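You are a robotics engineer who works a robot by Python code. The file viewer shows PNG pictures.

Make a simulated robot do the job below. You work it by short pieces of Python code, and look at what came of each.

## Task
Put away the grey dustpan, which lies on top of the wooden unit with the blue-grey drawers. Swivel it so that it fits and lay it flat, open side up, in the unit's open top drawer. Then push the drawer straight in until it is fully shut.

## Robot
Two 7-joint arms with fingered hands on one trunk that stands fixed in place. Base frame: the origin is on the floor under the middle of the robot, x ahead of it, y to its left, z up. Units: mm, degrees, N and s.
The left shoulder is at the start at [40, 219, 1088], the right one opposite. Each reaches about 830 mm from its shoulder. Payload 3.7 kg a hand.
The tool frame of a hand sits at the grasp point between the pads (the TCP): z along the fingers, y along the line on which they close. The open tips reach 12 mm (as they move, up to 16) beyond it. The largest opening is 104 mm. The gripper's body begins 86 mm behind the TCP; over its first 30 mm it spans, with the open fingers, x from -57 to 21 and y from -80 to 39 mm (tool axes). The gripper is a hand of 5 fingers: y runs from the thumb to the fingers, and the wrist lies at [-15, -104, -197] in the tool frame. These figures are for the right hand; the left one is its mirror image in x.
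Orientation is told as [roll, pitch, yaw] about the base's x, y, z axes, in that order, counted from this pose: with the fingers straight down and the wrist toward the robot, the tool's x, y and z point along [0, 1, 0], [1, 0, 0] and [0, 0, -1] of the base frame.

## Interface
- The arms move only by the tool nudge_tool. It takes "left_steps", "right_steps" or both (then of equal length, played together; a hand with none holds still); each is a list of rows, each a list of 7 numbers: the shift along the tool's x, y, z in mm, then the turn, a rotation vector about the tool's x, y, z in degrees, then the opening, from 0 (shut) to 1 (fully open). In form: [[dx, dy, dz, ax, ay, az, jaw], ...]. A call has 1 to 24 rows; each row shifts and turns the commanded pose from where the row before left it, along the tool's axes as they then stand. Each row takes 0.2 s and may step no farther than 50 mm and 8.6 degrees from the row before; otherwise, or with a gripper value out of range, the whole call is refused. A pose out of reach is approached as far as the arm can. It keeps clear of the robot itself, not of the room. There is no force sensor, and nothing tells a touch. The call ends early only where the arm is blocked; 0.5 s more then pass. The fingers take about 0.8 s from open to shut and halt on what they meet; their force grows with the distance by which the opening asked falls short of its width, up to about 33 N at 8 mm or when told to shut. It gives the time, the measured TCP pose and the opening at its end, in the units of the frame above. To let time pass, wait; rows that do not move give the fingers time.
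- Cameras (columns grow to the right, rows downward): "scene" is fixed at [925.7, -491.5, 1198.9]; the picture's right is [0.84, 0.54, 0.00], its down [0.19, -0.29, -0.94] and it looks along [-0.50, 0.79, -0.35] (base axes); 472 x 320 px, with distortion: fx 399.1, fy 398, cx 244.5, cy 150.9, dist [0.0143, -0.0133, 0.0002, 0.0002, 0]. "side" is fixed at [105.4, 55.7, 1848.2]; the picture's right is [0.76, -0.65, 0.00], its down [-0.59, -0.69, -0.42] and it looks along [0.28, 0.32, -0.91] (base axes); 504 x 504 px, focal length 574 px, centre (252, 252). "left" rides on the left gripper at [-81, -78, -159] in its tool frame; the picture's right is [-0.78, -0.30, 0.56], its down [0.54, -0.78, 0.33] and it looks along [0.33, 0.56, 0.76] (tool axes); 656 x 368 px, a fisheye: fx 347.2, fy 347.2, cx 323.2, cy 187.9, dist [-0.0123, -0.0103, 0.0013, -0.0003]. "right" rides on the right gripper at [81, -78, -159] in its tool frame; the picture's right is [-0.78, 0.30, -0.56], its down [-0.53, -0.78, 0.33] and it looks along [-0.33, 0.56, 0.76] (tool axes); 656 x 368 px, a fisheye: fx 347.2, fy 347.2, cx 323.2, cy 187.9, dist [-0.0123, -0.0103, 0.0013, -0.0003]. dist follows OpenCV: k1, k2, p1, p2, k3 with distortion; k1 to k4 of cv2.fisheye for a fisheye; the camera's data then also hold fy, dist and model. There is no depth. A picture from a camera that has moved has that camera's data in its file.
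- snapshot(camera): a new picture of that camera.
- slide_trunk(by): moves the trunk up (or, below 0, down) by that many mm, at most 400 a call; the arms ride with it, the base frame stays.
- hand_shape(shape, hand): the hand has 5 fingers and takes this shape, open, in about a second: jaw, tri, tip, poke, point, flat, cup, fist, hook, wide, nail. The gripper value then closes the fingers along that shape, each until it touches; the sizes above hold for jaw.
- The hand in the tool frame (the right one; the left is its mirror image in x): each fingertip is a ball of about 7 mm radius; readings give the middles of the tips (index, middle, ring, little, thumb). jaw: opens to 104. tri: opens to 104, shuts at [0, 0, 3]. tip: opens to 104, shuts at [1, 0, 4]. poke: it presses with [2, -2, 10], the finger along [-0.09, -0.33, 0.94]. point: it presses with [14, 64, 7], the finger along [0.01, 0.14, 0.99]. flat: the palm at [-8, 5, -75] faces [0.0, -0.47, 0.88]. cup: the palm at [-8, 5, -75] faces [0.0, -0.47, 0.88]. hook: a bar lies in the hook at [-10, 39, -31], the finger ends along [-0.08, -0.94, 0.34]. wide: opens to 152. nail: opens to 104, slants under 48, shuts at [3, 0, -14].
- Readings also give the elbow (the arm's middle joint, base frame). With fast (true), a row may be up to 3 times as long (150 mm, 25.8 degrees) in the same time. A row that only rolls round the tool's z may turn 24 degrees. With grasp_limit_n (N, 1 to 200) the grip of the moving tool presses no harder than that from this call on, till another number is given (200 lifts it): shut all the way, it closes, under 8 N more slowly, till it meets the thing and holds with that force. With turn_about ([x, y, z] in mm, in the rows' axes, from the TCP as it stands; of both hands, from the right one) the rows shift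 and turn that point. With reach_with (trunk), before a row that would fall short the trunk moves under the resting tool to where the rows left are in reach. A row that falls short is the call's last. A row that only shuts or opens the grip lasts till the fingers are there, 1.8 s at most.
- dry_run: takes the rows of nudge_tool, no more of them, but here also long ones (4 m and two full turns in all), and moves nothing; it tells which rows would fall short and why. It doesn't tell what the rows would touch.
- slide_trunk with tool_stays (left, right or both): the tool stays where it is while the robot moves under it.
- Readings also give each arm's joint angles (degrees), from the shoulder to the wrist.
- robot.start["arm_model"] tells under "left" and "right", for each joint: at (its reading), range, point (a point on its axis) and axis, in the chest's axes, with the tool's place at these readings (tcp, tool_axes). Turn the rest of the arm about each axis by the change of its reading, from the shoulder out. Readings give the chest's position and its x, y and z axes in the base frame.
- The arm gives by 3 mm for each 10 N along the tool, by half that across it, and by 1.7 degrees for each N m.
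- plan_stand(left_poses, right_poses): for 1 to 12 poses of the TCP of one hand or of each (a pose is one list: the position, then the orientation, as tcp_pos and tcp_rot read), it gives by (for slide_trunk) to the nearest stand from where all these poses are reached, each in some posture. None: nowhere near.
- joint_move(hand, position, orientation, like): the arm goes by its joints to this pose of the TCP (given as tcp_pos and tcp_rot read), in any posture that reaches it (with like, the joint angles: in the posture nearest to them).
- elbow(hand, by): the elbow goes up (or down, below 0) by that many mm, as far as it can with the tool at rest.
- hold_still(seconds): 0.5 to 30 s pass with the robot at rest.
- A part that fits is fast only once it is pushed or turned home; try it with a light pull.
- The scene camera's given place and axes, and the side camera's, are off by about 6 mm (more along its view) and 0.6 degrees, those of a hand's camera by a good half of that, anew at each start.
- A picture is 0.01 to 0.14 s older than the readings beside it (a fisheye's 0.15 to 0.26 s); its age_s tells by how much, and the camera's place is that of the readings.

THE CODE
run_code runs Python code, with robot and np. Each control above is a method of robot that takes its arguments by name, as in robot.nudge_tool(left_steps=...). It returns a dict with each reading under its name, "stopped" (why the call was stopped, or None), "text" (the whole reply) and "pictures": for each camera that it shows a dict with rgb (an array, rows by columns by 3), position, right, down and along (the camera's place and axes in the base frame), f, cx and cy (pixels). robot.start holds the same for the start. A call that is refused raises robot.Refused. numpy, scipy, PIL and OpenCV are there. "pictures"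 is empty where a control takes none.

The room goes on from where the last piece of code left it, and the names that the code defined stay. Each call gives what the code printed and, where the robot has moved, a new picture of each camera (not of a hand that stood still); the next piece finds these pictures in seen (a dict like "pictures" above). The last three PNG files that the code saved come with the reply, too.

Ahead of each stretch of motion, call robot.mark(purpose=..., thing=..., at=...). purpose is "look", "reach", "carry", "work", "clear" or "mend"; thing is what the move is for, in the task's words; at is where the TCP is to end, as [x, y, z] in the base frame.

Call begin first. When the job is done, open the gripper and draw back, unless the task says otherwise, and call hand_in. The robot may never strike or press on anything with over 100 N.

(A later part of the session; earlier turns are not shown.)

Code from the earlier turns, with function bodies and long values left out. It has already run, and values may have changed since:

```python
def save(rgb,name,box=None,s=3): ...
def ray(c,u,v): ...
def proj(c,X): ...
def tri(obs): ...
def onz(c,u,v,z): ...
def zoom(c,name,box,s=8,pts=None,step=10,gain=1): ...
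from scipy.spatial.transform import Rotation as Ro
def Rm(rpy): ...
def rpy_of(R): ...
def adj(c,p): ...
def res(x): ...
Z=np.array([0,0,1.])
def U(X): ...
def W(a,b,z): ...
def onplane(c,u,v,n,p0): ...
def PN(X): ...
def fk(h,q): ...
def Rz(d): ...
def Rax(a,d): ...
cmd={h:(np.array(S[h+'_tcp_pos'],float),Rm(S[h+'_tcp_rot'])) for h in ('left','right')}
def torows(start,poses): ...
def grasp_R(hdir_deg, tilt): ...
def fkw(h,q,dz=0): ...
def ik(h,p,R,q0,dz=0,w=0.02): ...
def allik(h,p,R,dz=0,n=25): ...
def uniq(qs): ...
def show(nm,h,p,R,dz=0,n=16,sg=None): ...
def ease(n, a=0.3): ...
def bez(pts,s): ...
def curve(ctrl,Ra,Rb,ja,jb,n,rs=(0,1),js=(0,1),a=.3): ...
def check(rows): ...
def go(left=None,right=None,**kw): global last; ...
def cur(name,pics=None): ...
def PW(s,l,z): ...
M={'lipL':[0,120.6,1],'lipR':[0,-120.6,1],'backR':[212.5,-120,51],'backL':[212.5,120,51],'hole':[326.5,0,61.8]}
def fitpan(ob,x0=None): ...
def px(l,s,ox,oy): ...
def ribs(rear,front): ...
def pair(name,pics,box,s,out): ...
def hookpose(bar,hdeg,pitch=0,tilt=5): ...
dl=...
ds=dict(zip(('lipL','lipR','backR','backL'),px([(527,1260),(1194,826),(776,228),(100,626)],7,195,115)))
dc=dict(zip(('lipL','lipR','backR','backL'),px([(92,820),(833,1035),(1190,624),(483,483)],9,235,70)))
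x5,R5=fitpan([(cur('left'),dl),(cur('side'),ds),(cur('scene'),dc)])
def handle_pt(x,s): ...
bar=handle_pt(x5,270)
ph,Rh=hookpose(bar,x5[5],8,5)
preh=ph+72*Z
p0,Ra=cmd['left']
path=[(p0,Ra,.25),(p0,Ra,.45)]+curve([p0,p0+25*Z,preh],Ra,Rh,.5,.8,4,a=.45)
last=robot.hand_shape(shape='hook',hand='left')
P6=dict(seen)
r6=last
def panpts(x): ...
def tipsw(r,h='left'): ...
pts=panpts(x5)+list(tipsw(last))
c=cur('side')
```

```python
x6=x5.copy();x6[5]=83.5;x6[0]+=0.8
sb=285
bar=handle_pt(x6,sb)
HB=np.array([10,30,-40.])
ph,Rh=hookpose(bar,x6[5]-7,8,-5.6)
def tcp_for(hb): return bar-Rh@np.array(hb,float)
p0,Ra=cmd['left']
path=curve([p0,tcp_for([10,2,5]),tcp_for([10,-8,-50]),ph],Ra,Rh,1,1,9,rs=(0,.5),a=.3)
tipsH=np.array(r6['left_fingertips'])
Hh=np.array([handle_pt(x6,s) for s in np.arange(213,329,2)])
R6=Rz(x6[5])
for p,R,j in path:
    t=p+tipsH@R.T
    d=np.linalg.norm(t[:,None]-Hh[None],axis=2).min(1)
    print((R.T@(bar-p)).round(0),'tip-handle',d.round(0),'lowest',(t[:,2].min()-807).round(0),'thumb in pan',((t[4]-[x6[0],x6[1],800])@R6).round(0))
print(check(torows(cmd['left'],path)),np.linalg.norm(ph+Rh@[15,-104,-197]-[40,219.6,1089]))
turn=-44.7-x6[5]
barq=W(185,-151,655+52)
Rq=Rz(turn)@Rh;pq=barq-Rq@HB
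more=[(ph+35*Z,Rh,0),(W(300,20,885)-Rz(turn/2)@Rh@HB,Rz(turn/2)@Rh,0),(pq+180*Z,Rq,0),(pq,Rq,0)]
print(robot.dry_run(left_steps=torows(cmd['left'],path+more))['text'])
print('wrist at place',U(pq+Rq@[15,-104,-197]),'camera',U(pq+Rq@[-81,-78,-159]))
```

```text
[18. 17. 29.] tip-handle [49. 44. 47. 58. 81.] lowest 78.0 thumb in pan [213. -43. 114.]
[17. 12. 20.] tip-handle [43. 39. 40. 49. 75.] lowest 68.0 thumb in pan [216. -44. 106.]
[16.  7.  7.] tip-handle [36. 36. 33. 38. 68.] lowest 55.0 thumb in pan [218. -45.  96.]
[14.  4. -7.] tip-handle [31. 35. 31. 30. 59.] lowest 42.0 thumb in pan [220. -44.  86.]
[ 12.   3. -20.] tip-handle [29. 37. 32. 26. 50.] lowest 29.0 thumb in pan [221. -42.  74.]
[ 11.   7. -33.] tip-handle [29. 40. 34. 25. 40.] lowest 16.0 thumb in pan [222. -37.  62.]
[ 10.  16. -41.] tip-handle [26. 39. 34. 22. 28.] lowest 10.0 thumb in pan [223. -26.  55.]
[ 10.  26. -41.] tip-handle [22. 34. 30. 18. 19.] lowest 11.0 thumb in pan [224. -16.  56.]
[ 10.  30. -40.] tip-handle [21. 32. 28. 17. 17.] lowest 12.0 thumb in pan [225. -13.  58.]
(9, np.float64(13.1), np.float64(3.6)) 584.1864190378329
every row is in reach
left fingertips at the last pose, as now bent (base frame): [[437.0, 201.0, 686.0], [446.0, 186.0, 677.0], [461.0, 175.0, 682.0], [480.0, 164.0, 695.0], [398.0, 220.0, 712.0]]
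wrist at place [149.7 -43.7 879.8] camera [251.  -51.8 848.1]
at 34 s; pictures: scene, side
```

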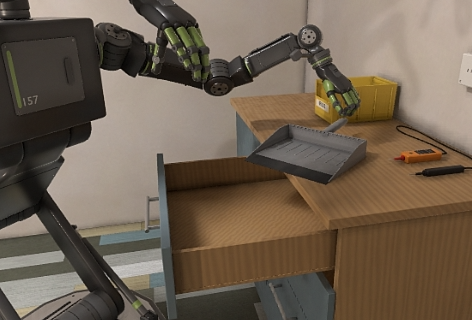

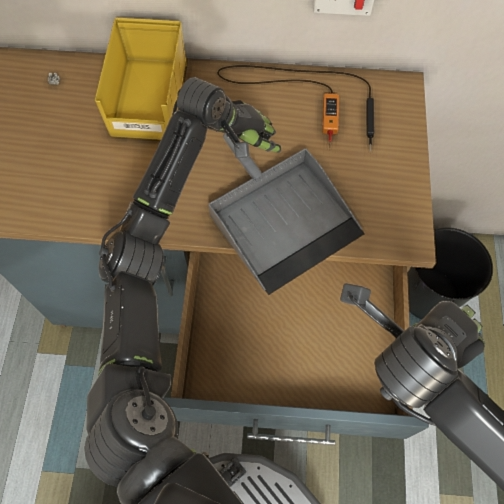

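```python
HB=np.array([10,27.5,-38.])
ph=bar-Rh@HB
path=curve([p0,tcp_for([10,2,5]),tcp_for([10,-6,-47]),ph],Ra,Rh,1,1,9,rs=(0,.5),a=.3)
robot.mark(purpose='reach',thing='grey dustpan',at=[float(x) for x in ph])
go(left=path)
```

```text
t: 35.8
left_tcp_pos: [504.0, 593.4, 819.6]
left_tcp_rot: [-5.6, 8.0, -14.4]
left_opening: 39.7
left_shape: hook
left_fingertips: [[-7.9, 33.8, -16.9], [10.5, 36.4, -9.5], [28.0, 30.9, -16.4], [47.1, 22.0, -29.8], [-48.5, 49.9, -42.8]]
left_joint angles: [51.0, 52.3, -3.8, 42.9, 58.9, -86.5, -44.6]
left_elbow: [203.7, 467.6, 981.6]
right_tcp_pos: [422.0, 60.8, 1076.9]
right_tcp_rot: [-0.1, 0.2, 0.0]
right_opening: 103.5
right_shape: jaw
right_fingertips: [[6.4, 57.8, 3.0], [-11.4, 58.5, 3.8], [-27.8, 59.1, 0.6], [-43.0, 56.8, -19.2], [-0.5, -59.2, 2.5]]
right_joint angles: [113.7, 8.1, -78.6, 99.6, -101.6, 101.3, -90.9]
right_elbow: [327.6, -242.0, 1218.9]
left joints allow a turn about the tool's z of: [10.0, -130.0]
trunk travel left (down, up): [-325.0, 146.0]
chest position: [2.2, 2.0, 1088.1]
chest axes: [[1.0, 0.0, -0.0019], [0.0, 1.0, -0.0025], [0.0019, 0.0025, 1.0]]
left err [0.9 0.9 0.3] [ 0.1  0.  -0.1]
at 36 s; pictures: scene, left, side
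```

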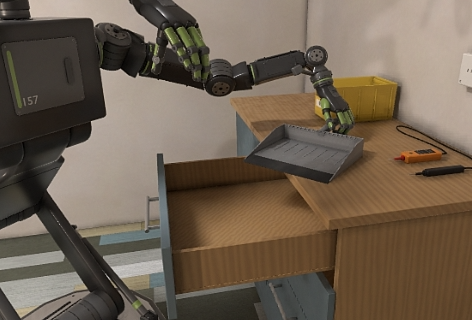

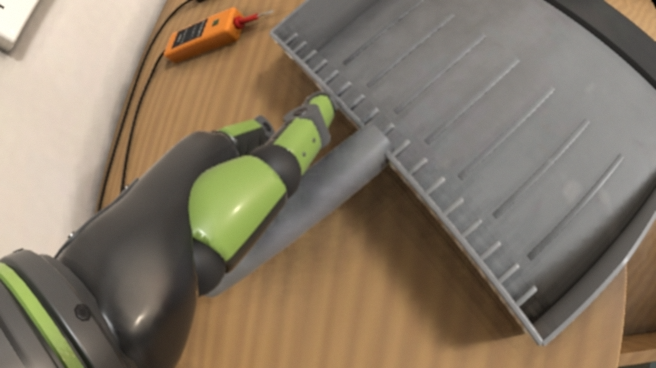

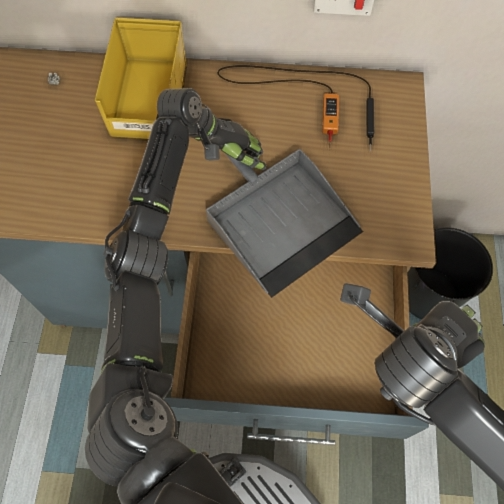

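```python
P7=dict(seen);r7=last
pts=panpts(x6)+list(tipsw(last))
c=cur('left');zoom(c,'a.png',(180,0,656,368),3,proj(c,pts),20)
c=cur('scene');zoom(c,'b.png',(235,70,385,200),9,proj(c,pts),gain=1.4)
c=cur('side');zoom(c,'c.png',(195,115,375,300),7,proj(c,pts),gain=1.2)
```

```text
at 36 s; pictures: a.png, b.png, c.png
```

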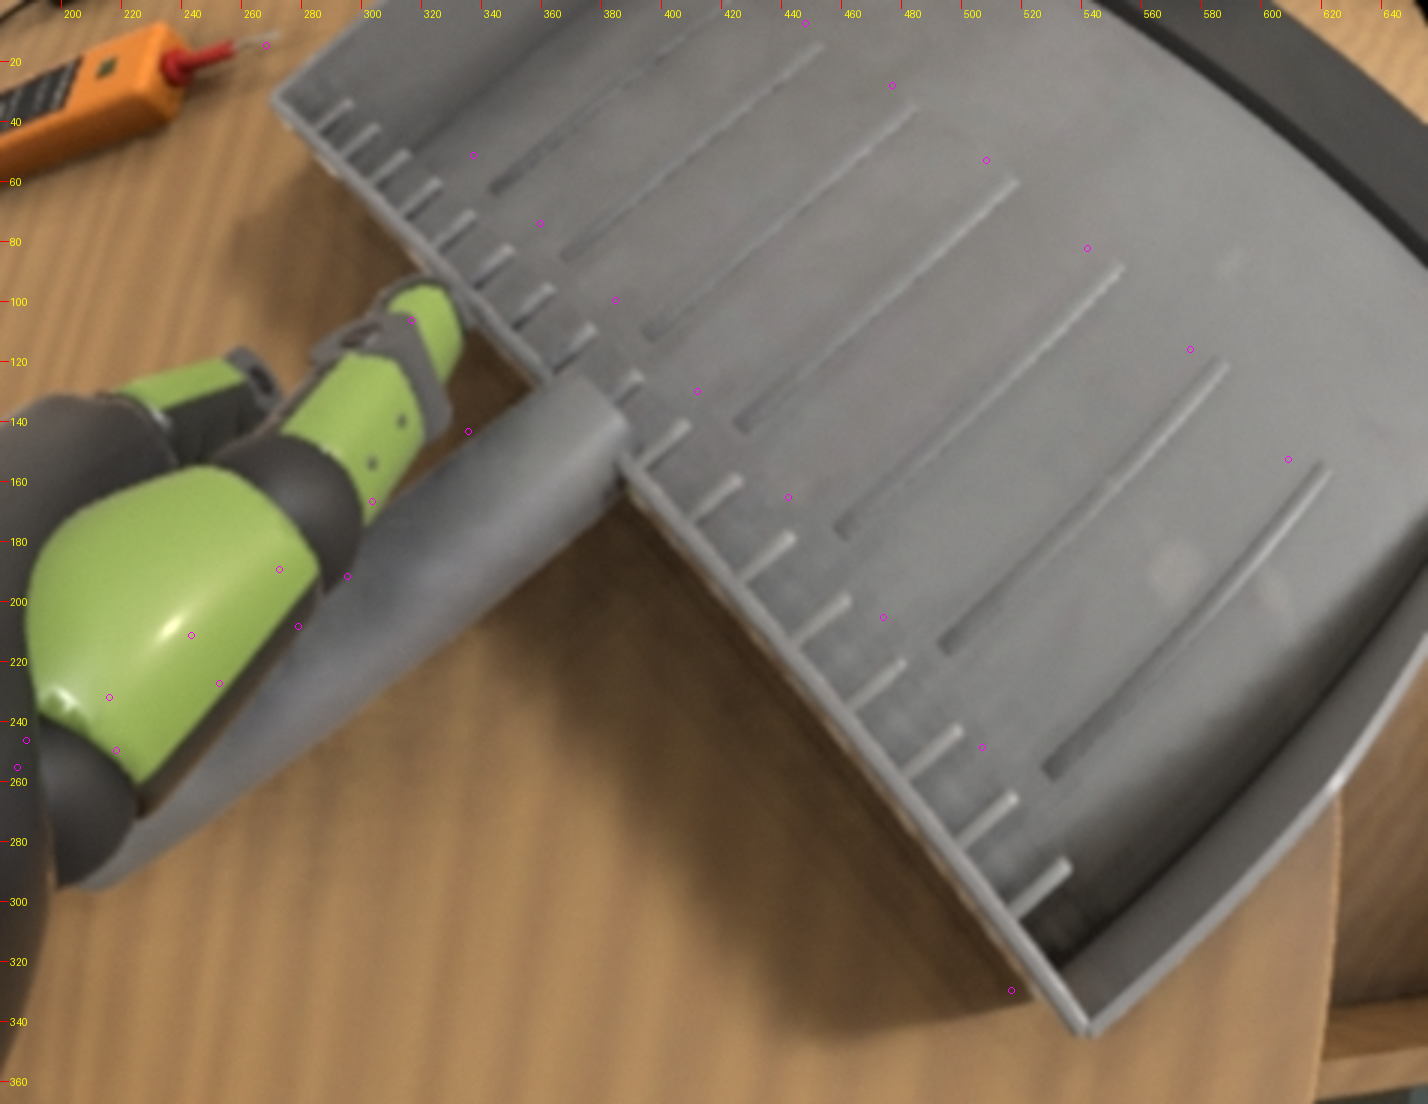

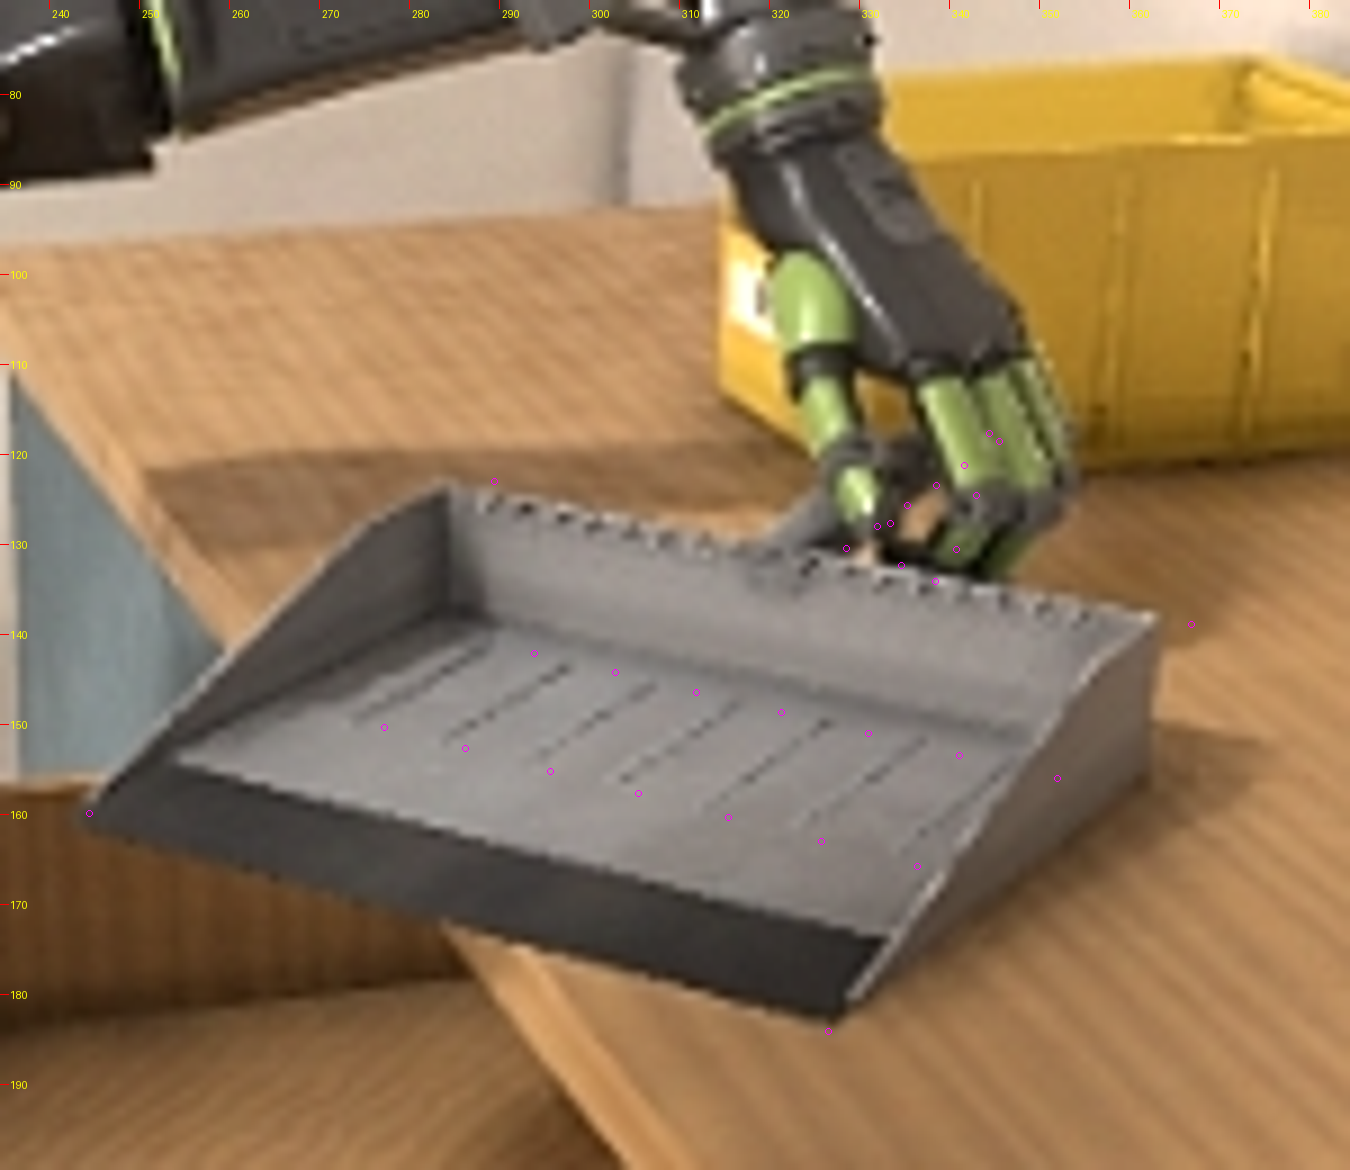

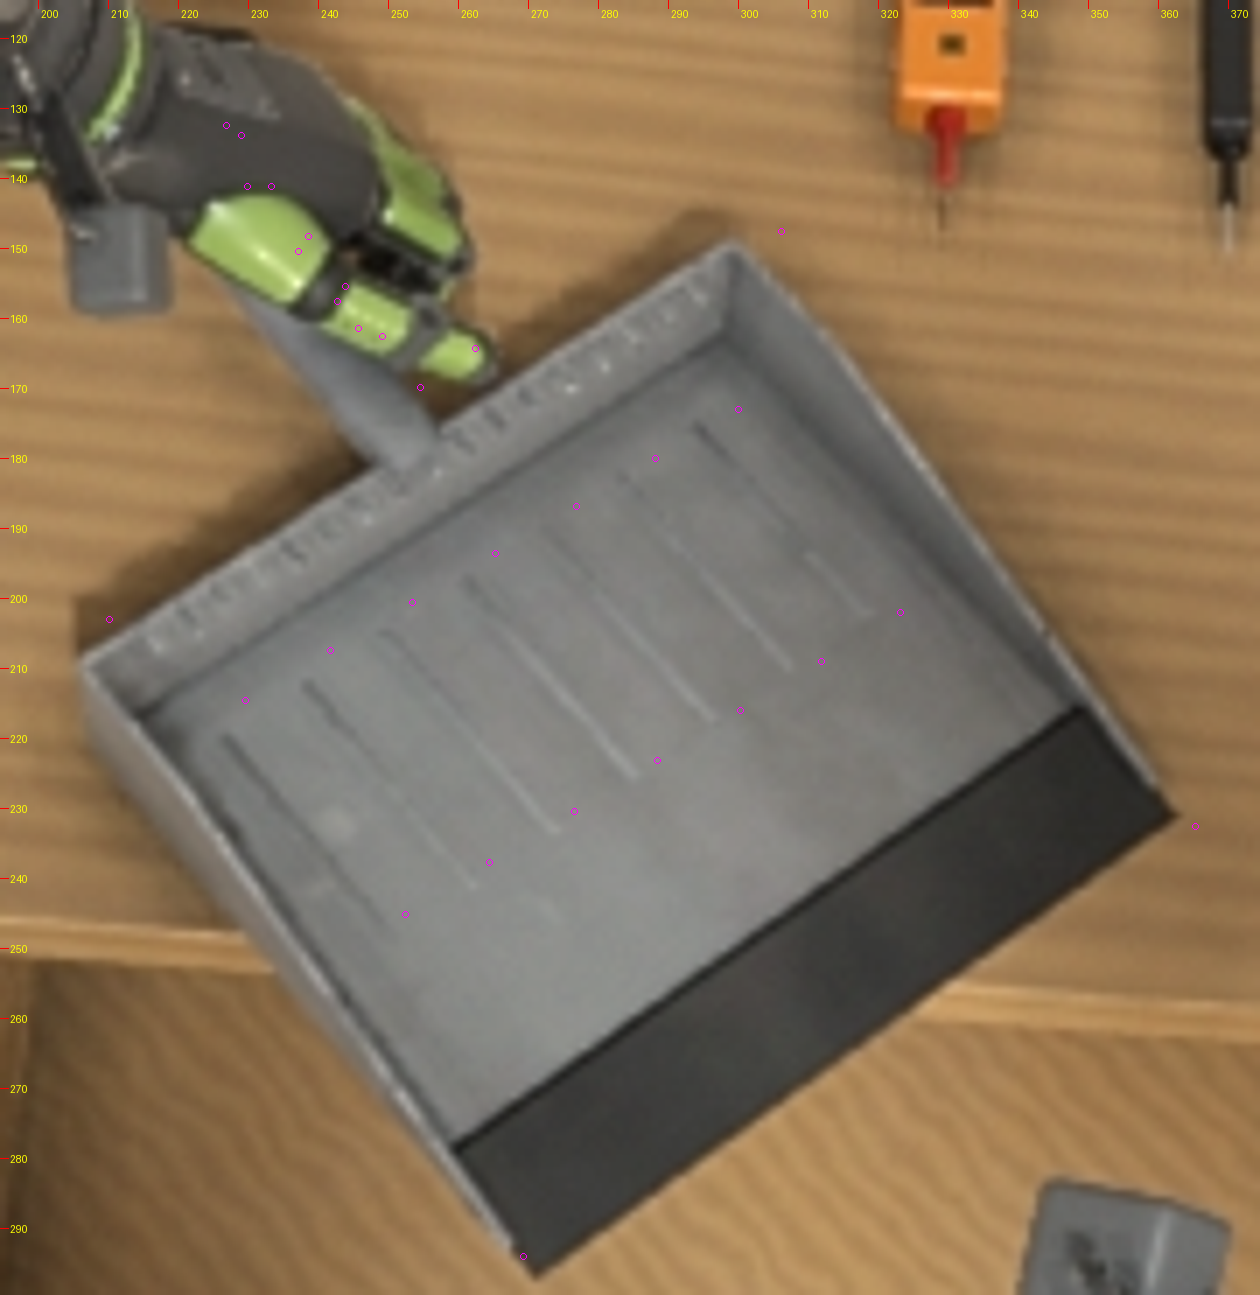

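```python
def pxn(l,s,ox,oy): return [None if p is None else px([p],s,ox,oy)[0] for p in l]
dl=ribs(pxn([(492,192),(564,260),(646,337),(738,429),(838,534),(943,652),(1047,775)],3,180,0),pxn([None,(824,43),(918,105),(1016,180),(1123,265),(1226,363),(1326,466)],3,180,0))
dl['backR'],dl['backL']=px([(270,95),(1089,1036)],3,180,0)
ds=dict(zip(('lipL','lipR','backR','backL'),px([(536,1280),(1180,816),(733,238),(78,664)],7,195,115)))
dc=dict(zip(('lipL','lipR','backR','backL'),px([(80,824),(835,1025),(1160,614),(443,484)],9,235,70)))
x7,R7=fitpan([(cur('left'),dl),(cur('side'),ds),(cur('scene'),dc)])
def inhand(x,r):
    Rp_=Ro.from_euler('xyz',x[3:],degrees=True).as_matrix()
    T=np.array(r['left_tcp_pos']);R=Rm(r['left_tcp_rot'])
    print('tips in pan',((tipsw(r)-x[:3])@Rp_).round(0).tolist())
    print('handle axis in tool',[(R.T@(x[:3]+Rp_@np.array([s,0,45+(s-215)*.1])-T)).round(1).tolist() for s in (215,240,265,285,305,325)])
inhand(x7,r7)
```

```text
pose [503.5 313.6 802.6  -0.1   1.2  86.5] rms 0.86
   lipL [ 327.7 -101.3  803.3]
   lipR [146.1  57.5 803.8]
   backL [467.8  59.8 848.9]
   backR [287.1 217.8 849.3]
   hole [452.7 224.8 857.5]
tips in pan [[266.0, -17.0, 35.0], [283.0, -22.0, 26.0], [301.0, -21.0, 32.0], [323.0, -17.0, 46.0], [224.0, -30.0, 62.0]]
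handle axis in tool [[-61.5, 24.9, -21.3], [-37.1, 19.9, -25.0], [-12.8, 15.0, -28.7], [6.7, 11.0, -31.6], [26.2, 7.0, -34.6], [45.7, 3.1, -37.6]]
at 36 s; pictures: none, as the robot has not moved
```

```python
def tool(X,r): return Rm(r['left_tcp_rot']).T@(X-np.array(r['left_tcp_pos']))
for nm,l,sc,sd in (('thumbMCP',(262,462),(548,515),(610,565)),('thumbIP',(372,362),(618,648),(722,595)),('thumbtip',(420,310),(688,735),(792,610))):
    X,e=tri([(cur('left',P6),*px([l],3,180,0)[0]),(cur('scene',P6),*px([sc],12,285,50)[0]),(cur('side',P6),*px([sd],9,190,80)[0])]);print(nm,tool(X,r6),e)
for nm,l,sc,sd in (('thumbMCP',(296,492),(818,358),(322,292)),('thumbIP',(386,366),(848,458),(415,332))):
    X,e=tri([(cur('left',P7),*px([l],3,180,0)[0]),(cur('scene',P7),*px([sc],9,235,70)[0]),(cur('side',P7),*px([sd],7,195,115)[0])]);print(nm,tool(X,r7),e,(X-x7[:3])@R7)
pts=panpts(x7)[-6:]+list(tipsw(r7))
c=cur('scene');zoom(c,'b.png',(305,95,365,145),22,proj(c,pts),gain=1.8)
c=cur('left');zoom(c,'a.png',(180,70,420,310),5,proj(c,pts),20,gain=1.3)
```

```text
thumbMCP [-37.3   2.9 -78.5] [3.0, 0.9, 3.2]
thumbIP [-45.8  30.  -56.9] [1.9, 1.0, 1.0]
thumbtip [-49.9  50.5 -42.4] [0.9, 0.7, 1.3]
thumbMCP [-37.7   1.6 -78.1] [1.4, 2.4, 1.3] [245.4   9.6 102.6]
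thumbIP [-47.   29.1 -57.1] [0.4, 0.5, 0.1] [230.2 -12.2  78.6]
at 36 s; pictures: b.png, a.png
```

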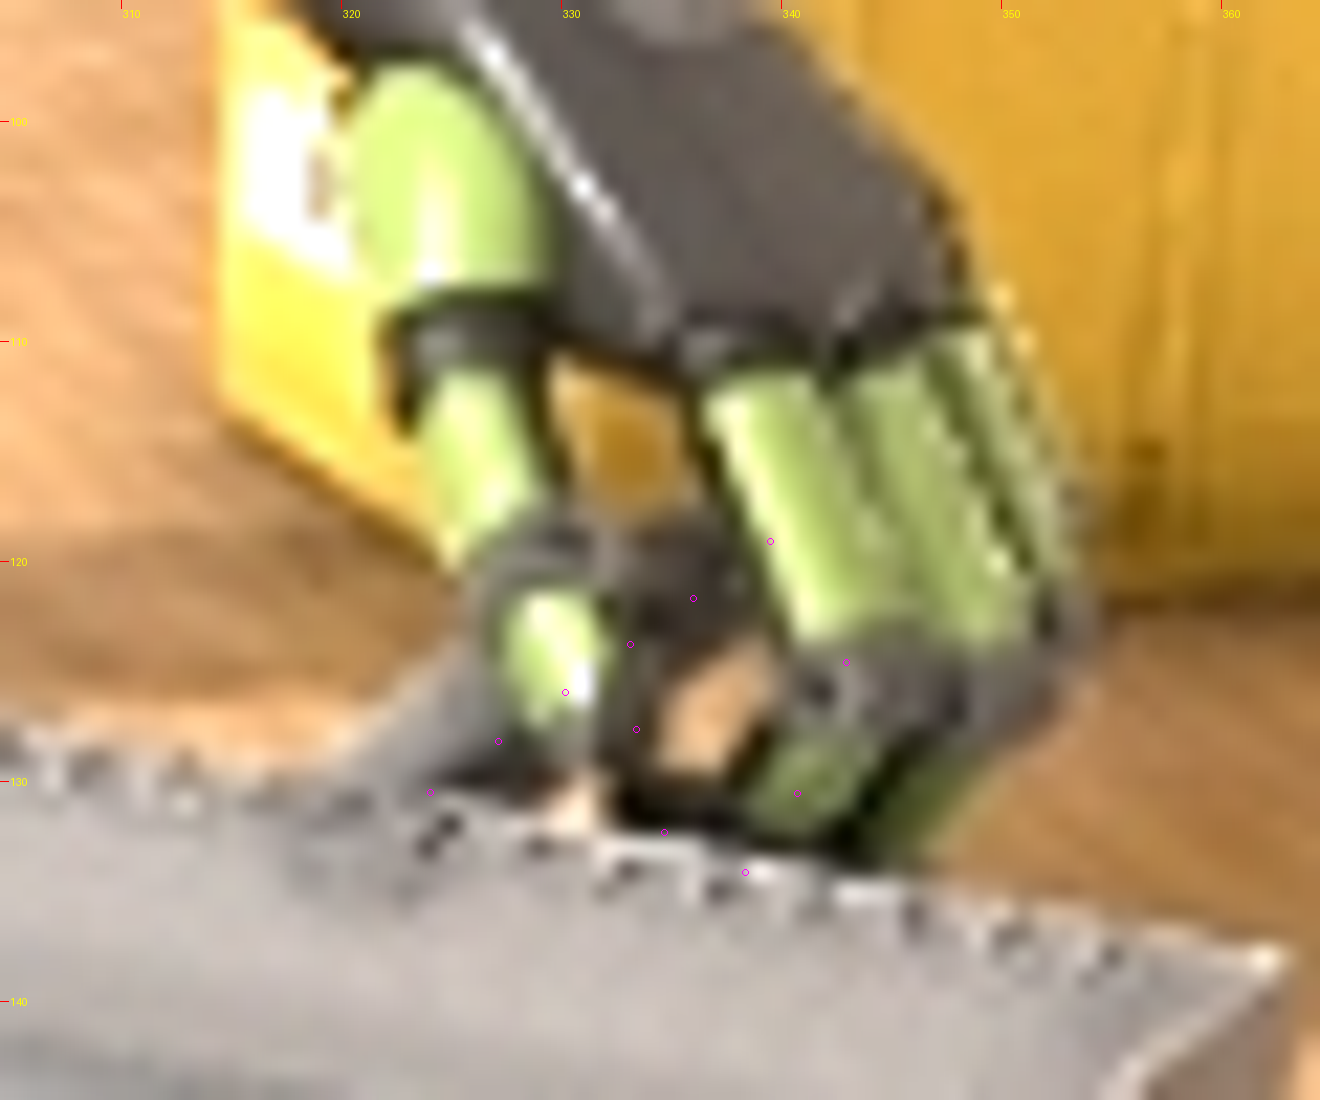

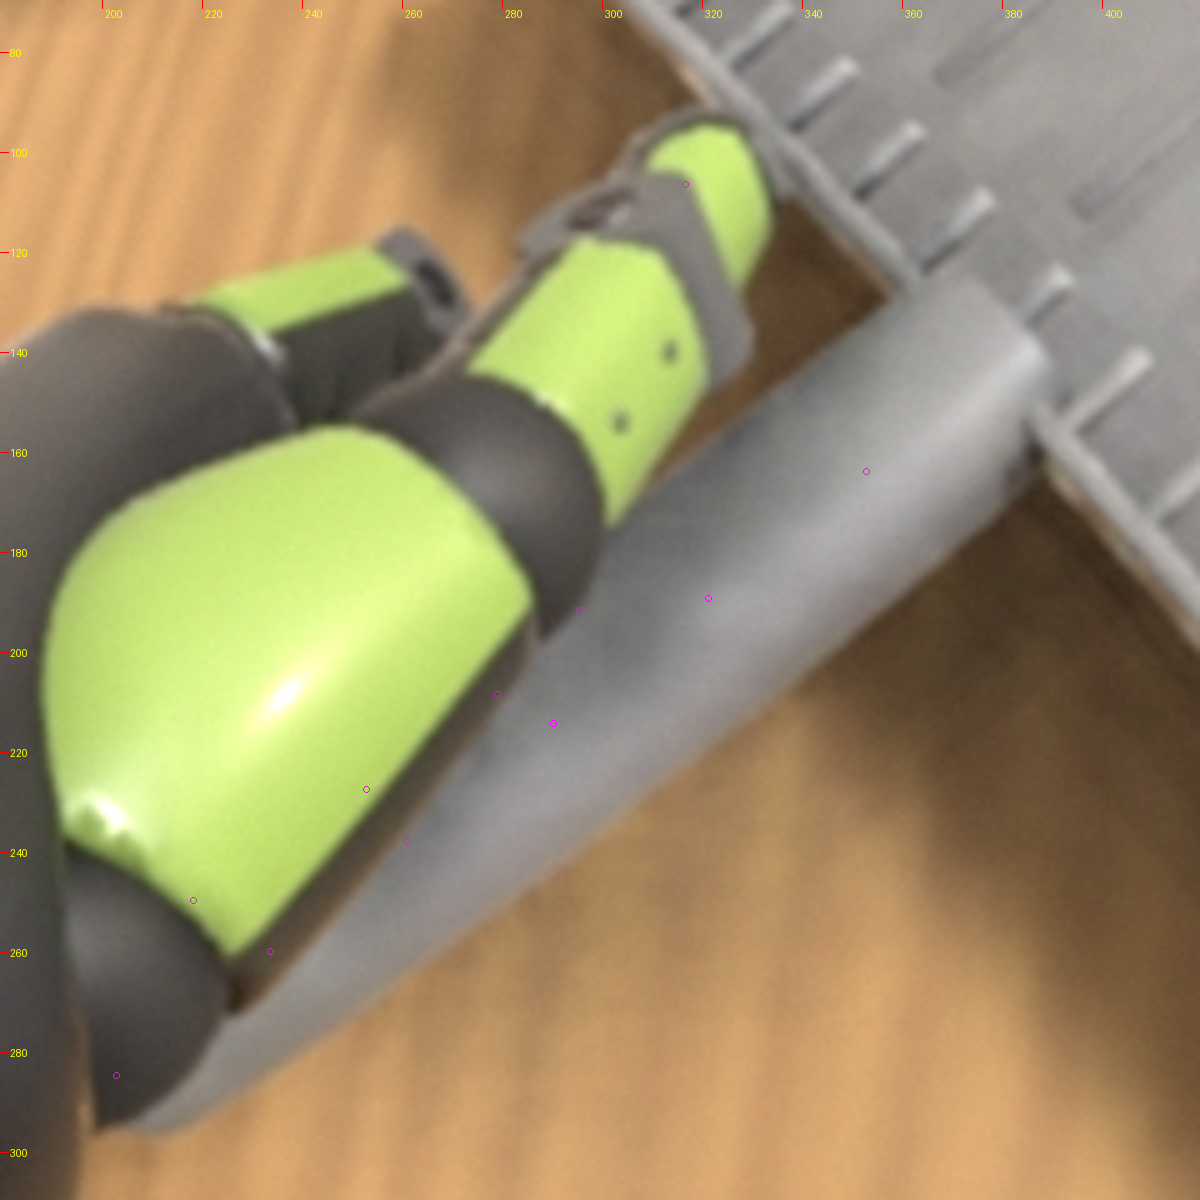

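```python
bar=x7[:3]+R7@np.array([285,0,52])
HB=np.array([10,27,-40.5])
ph,Rh=hookpose(bar,x7[5]-7,6,-9.5)
p0,Ra=cmd['left']
mid=bar-Rh@np.array([10,10,-43.])
path=curve([p0,mid,ph],Ra,Rh,1,1,5,rs=(0,.45),a=.3)
tipsH=np.array(r7['left_fingertips'])
Hh=np.array([x7[:3]+R7@np.array([s,0,45+(s-215)*.1]) for s in np.arange(213,329,2)])
for p,R,j in path:
    t=p+tipsH@R.T
    d=np.linalg.norm(t[:,None]-Hh[None],axis=2).min(1)
    print((R.T@(bar-p)).round(0),'tip-handle',d.round(0),'lowest',(t[:,2].min()-807).round(0),'thumb in pan',((t[4]-x7[:3])@R7).round(0))
print(check(torows(cmd['left'],path)),np.linalg.norm(ph+Rh@[15,-104,-197]-[40,219.6,1089]))
robot.mark(purpose='reach',thing='grey dustpan',at=[float(x) for x in ph])
go(left=path)
```

```text
[  8.  12. -34.] tip-handle [23. 35. 31. 21. 33.] lowest 14.0 thumb in pan [223. -30.  61.]
[  9.  14. -39.] tip-handle [24. 36. 32. 22. 32.] lowest 10.0 thumb in pan [224. -29.  59.]
[ 10.  19. -41.] tip-handle [22. 35. 31. 21. 27.] lowest 9.0 thumb in pan [224. -24.  59.]
[ 10.  24. -41.] tip-handle [20. 33. 29. 19. 23.] lowest 10.0 thumb in pan [224. -18.  60.]
[ 10.  27. -41.] tip-handle [19. 31. 28. 19. 21.] lowest 10.0 thumb in pan [225. -16.  60.]
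(5, np.float64(5.4), np.float64(3.0)) 577.4469144390409
t: 37.1
left_tcp_pos: [487.6, 589.8, 813.6]
left_tcp_rot: [-9.6, 5.8, -11.4]
left_opening: 39.7
left_shape: hook
left_fingertips: [[-8.2, 32.7, -15.8], [10.5, 36.4, -9.5], [28.0, 30.9, -16.4], [47.1, 22.0, -29.8], [-48.5, 49.9, -42.8]]
left_joint angles: [43.1, 53.8, 2.0, 48.2, 63.2, -86.6, -40.0]
left_elbow: [180.6, 481.2, 966.3]
right_tcp_pos: [421.9, 61.0, 1076.9]
right_tcp_rot: [-0.1, 0.2, 0.0]
right_opening: 103.5
right_shape: jaw
right_fingertips: [[6.4, 57.8, 3.0], [-11.4, 58.5, 3.8], [-27.8, 59.1, 0.6], [-43.0, 56.8, -19.2], [-0.5, -59.2, 2.5]]
right_joint angles: [113.7, 8.1, -78.6, 99.6, -101.6, 101.3, -91.0]
right_elbow: [327.6, -242.0, 1218.9]
left joints allow a turn about the tool's z of: [10.0, -130.0]
trunk travel left (down, up): [-325.0, 146.0]
chest position: [2.0, 2.2, 1088.1]
chest axes: [[1.0, 0.0, -0.0018], [0.0, 1.0, -0.0027], [0.0018, 0.0027, 1.0]]
left err [-0.   0.8  0.3] [-0.1 -0.1  0.1]
at 37 s; pictures: scene, left, side
```

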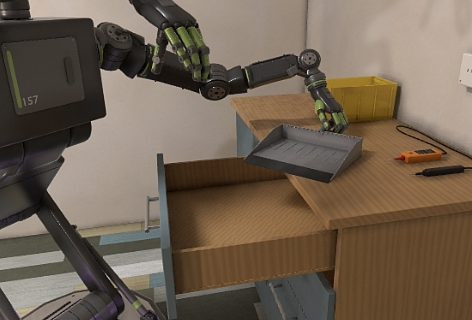

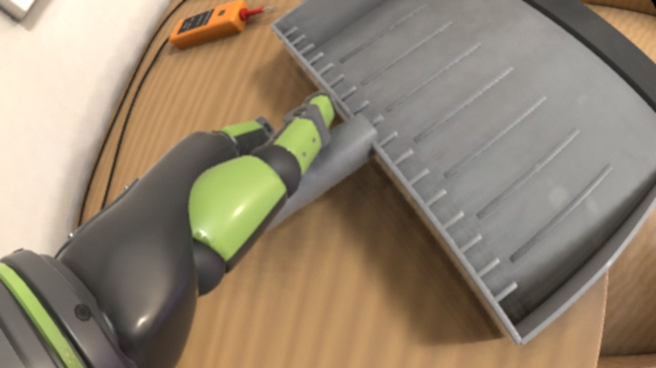

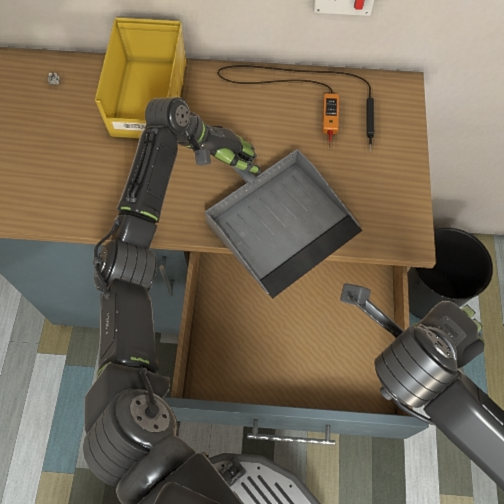

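```python
P8=dict(seen);r8=last
pts=panpts(x7)+list(tipsw(last))
c=cur('left');zoom(c,'a.png',(180,0,656,368),3,proj(c,pts),20)
c=cur('scene');zoom(c,'b.png',(305,95,365,145),22,proj(c,pts),gain=1.8)
c=cur('side');zoom(c,'c.png',(195,115,375,300),7,proj(c,pts),gain=1.2)
```

```text
at 37 s; pictures: a.png, b.png, c.png
```

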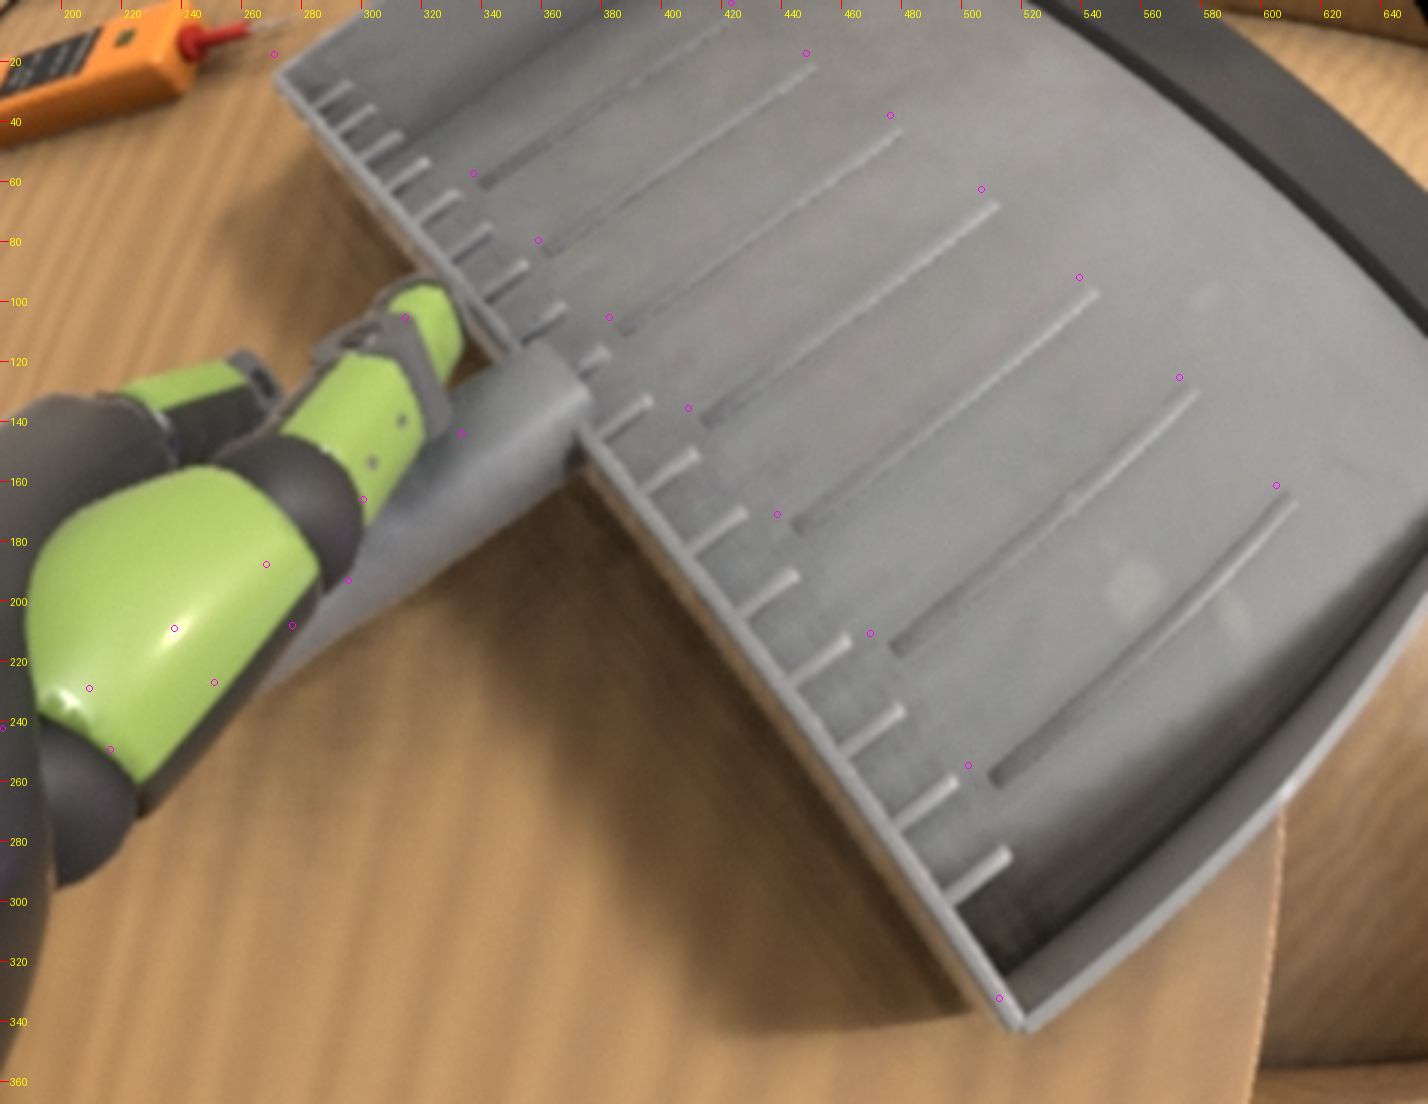

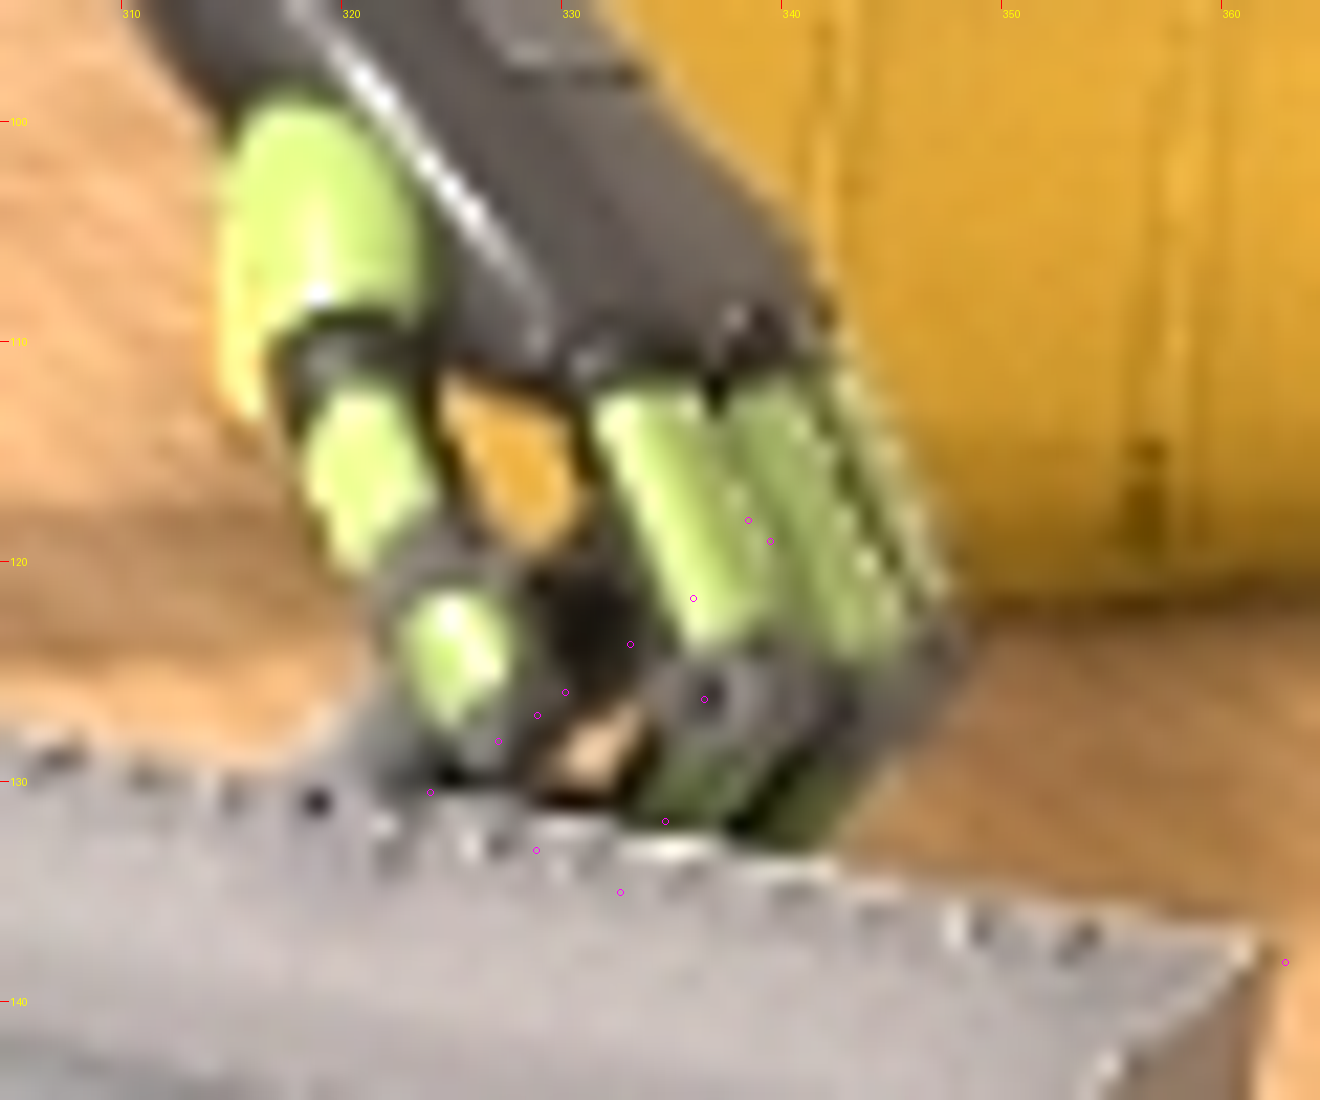

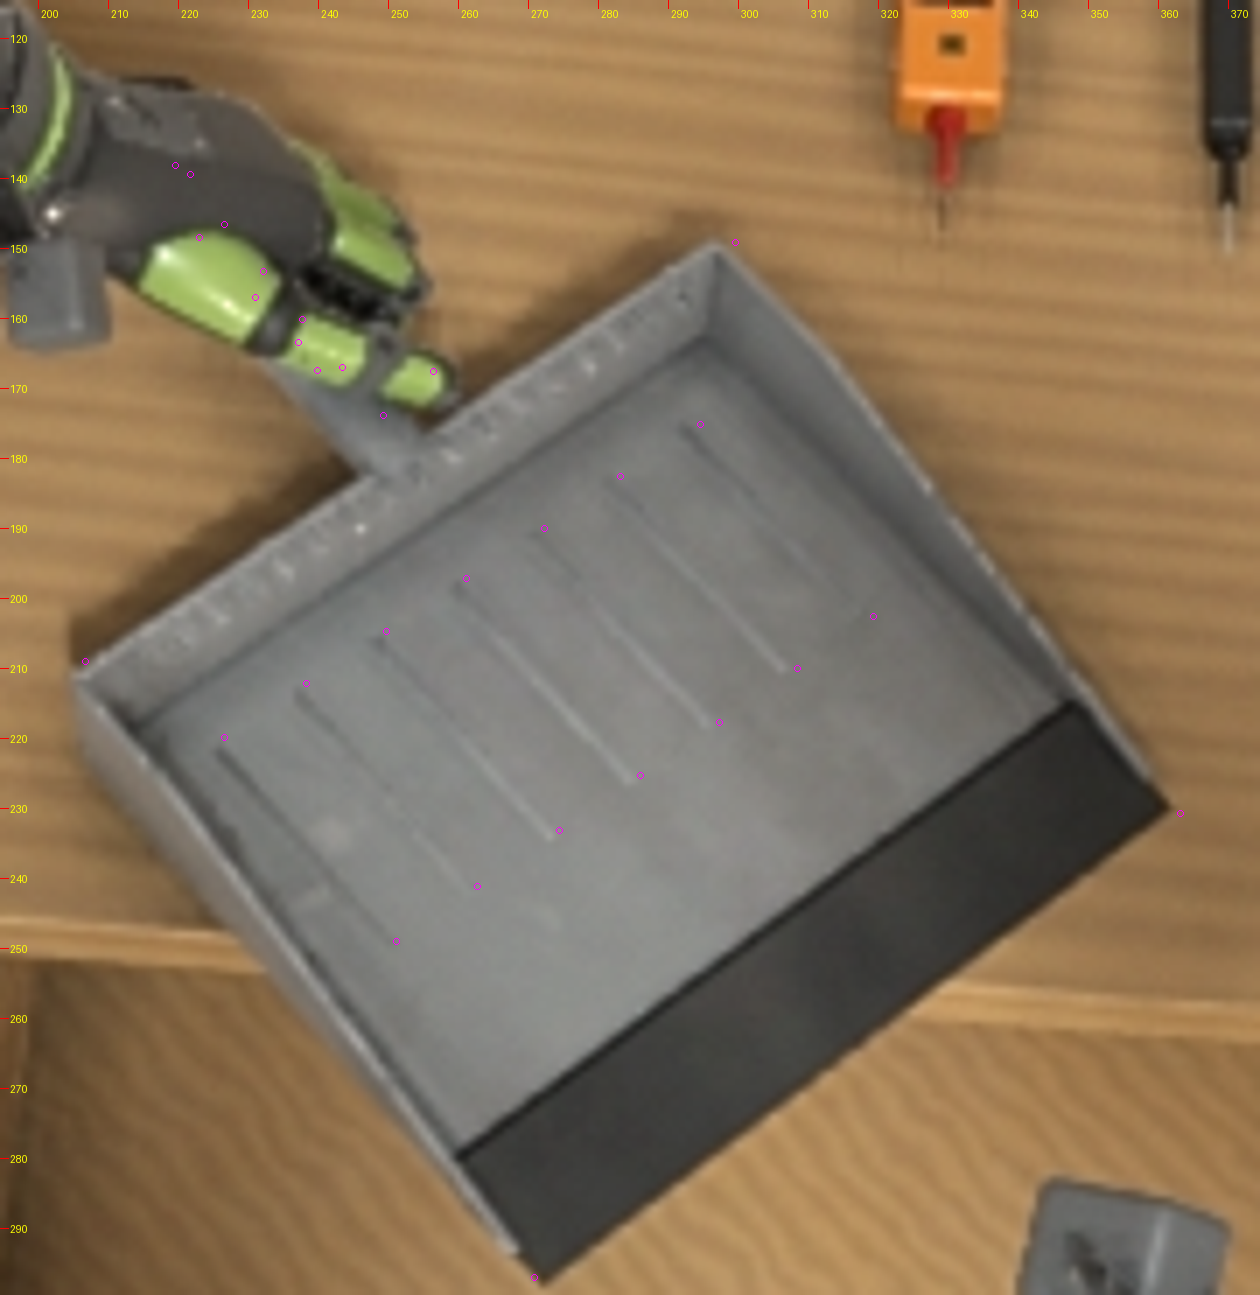

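```python
p0,Ra=cmd['left']
robot.mark(purpose='reach',thing='grey dustpan',at=[float(x) for x in p0])
go(left=[(p0,Ra,.7),(p0,Ra,.4),(p0,Ra,0)])
```

```text
t: 38.5
left_tcp_pos: [487.9, 589.5, 813.8]
left_tcp_rot: [-9.6, 5.8, -11.4]
left_opening: 24.2
left_shape: hook
left_fingertips: [[-7.8, 21.0, -23.6], [9.8, 13.0, -27.7], [27.2, 8.1, -32.5], [44.8, 7.3, -40.9], [-39.6, 51.4, -43.0]]
left_joint angles: [43.2, 53.8, 1.9, 48.1, 63.2, -86.6, -40.1]
left_elbow: [183.4, 477.1, 965.1]
right_tcp_pos: [422.0, 60.8, 1076.9]
right_tcp_rot: [-0.1, 0.2, 0.0]
right_opening: 103.5
right_shape: jaw
right_fingertips: [[6.4, 57.8, 3.0], [-11.4, 58.5, 3.8], [-27.8, 59.1, 0.6], [-43.0, 56.8, -19.2], [-0.5, -59.2, 2.5]]
right_joint angles: [113.7, 8.1, -78.6, 99.6, -101.6, 101.3, -90.9]
right_elbow: [327.6, -242.0, 1218.9]
left joints allow a turn about the tool's z of: [10.0, -130.0]
trunk travel left (down, up): [-325.0, 146.0]
chest position: [2.1, 2.1, 1088.1]
chest axes: [[1.0, 0.0, -0.0018], [0.0, 1.0, -0.0026], [0.0018, 0.0026, 1.0]]
left err [0.3 0.5 0.5] [-0.1 -0.1  0.1]
at 38 s; pictures: scene, left, side
```

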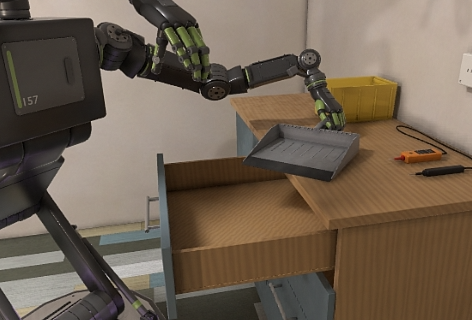

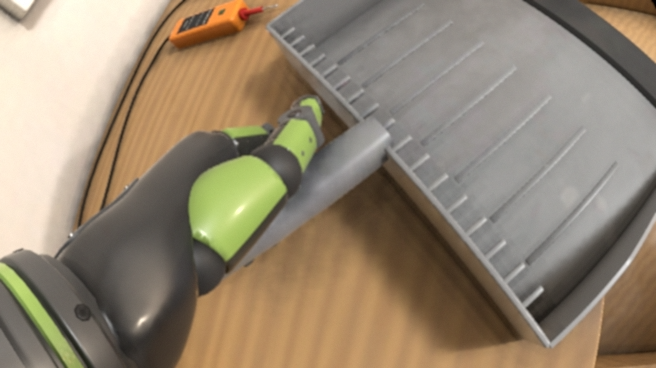

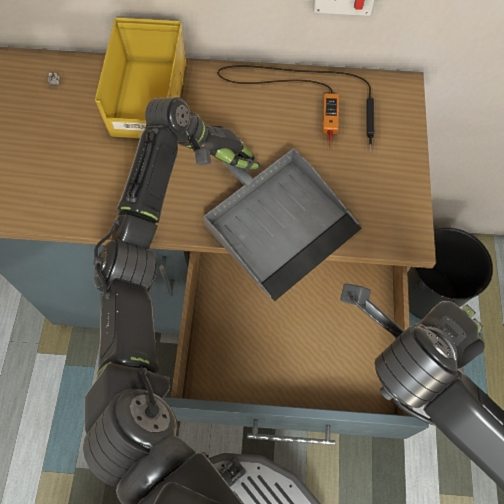

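```python
P9=dict(seen);r9=last
def views(x=None,sb=(235,70,385,200),db=(195,115,375,300)):
    pts=None
    for nm,f,box,s,g in (('left','a.png',(180,0,656,368),3,1),('scene','b.png',sb,9,1.4),('side','c.png',db,7,1.2)):
        c=cur(nm);zoom(c,f,box,s,None if x is None else proj(c,panpts(x)),20,gain=g)
views()
```

```text
at 38 s; pictures: a.png, b.png, c.png
```

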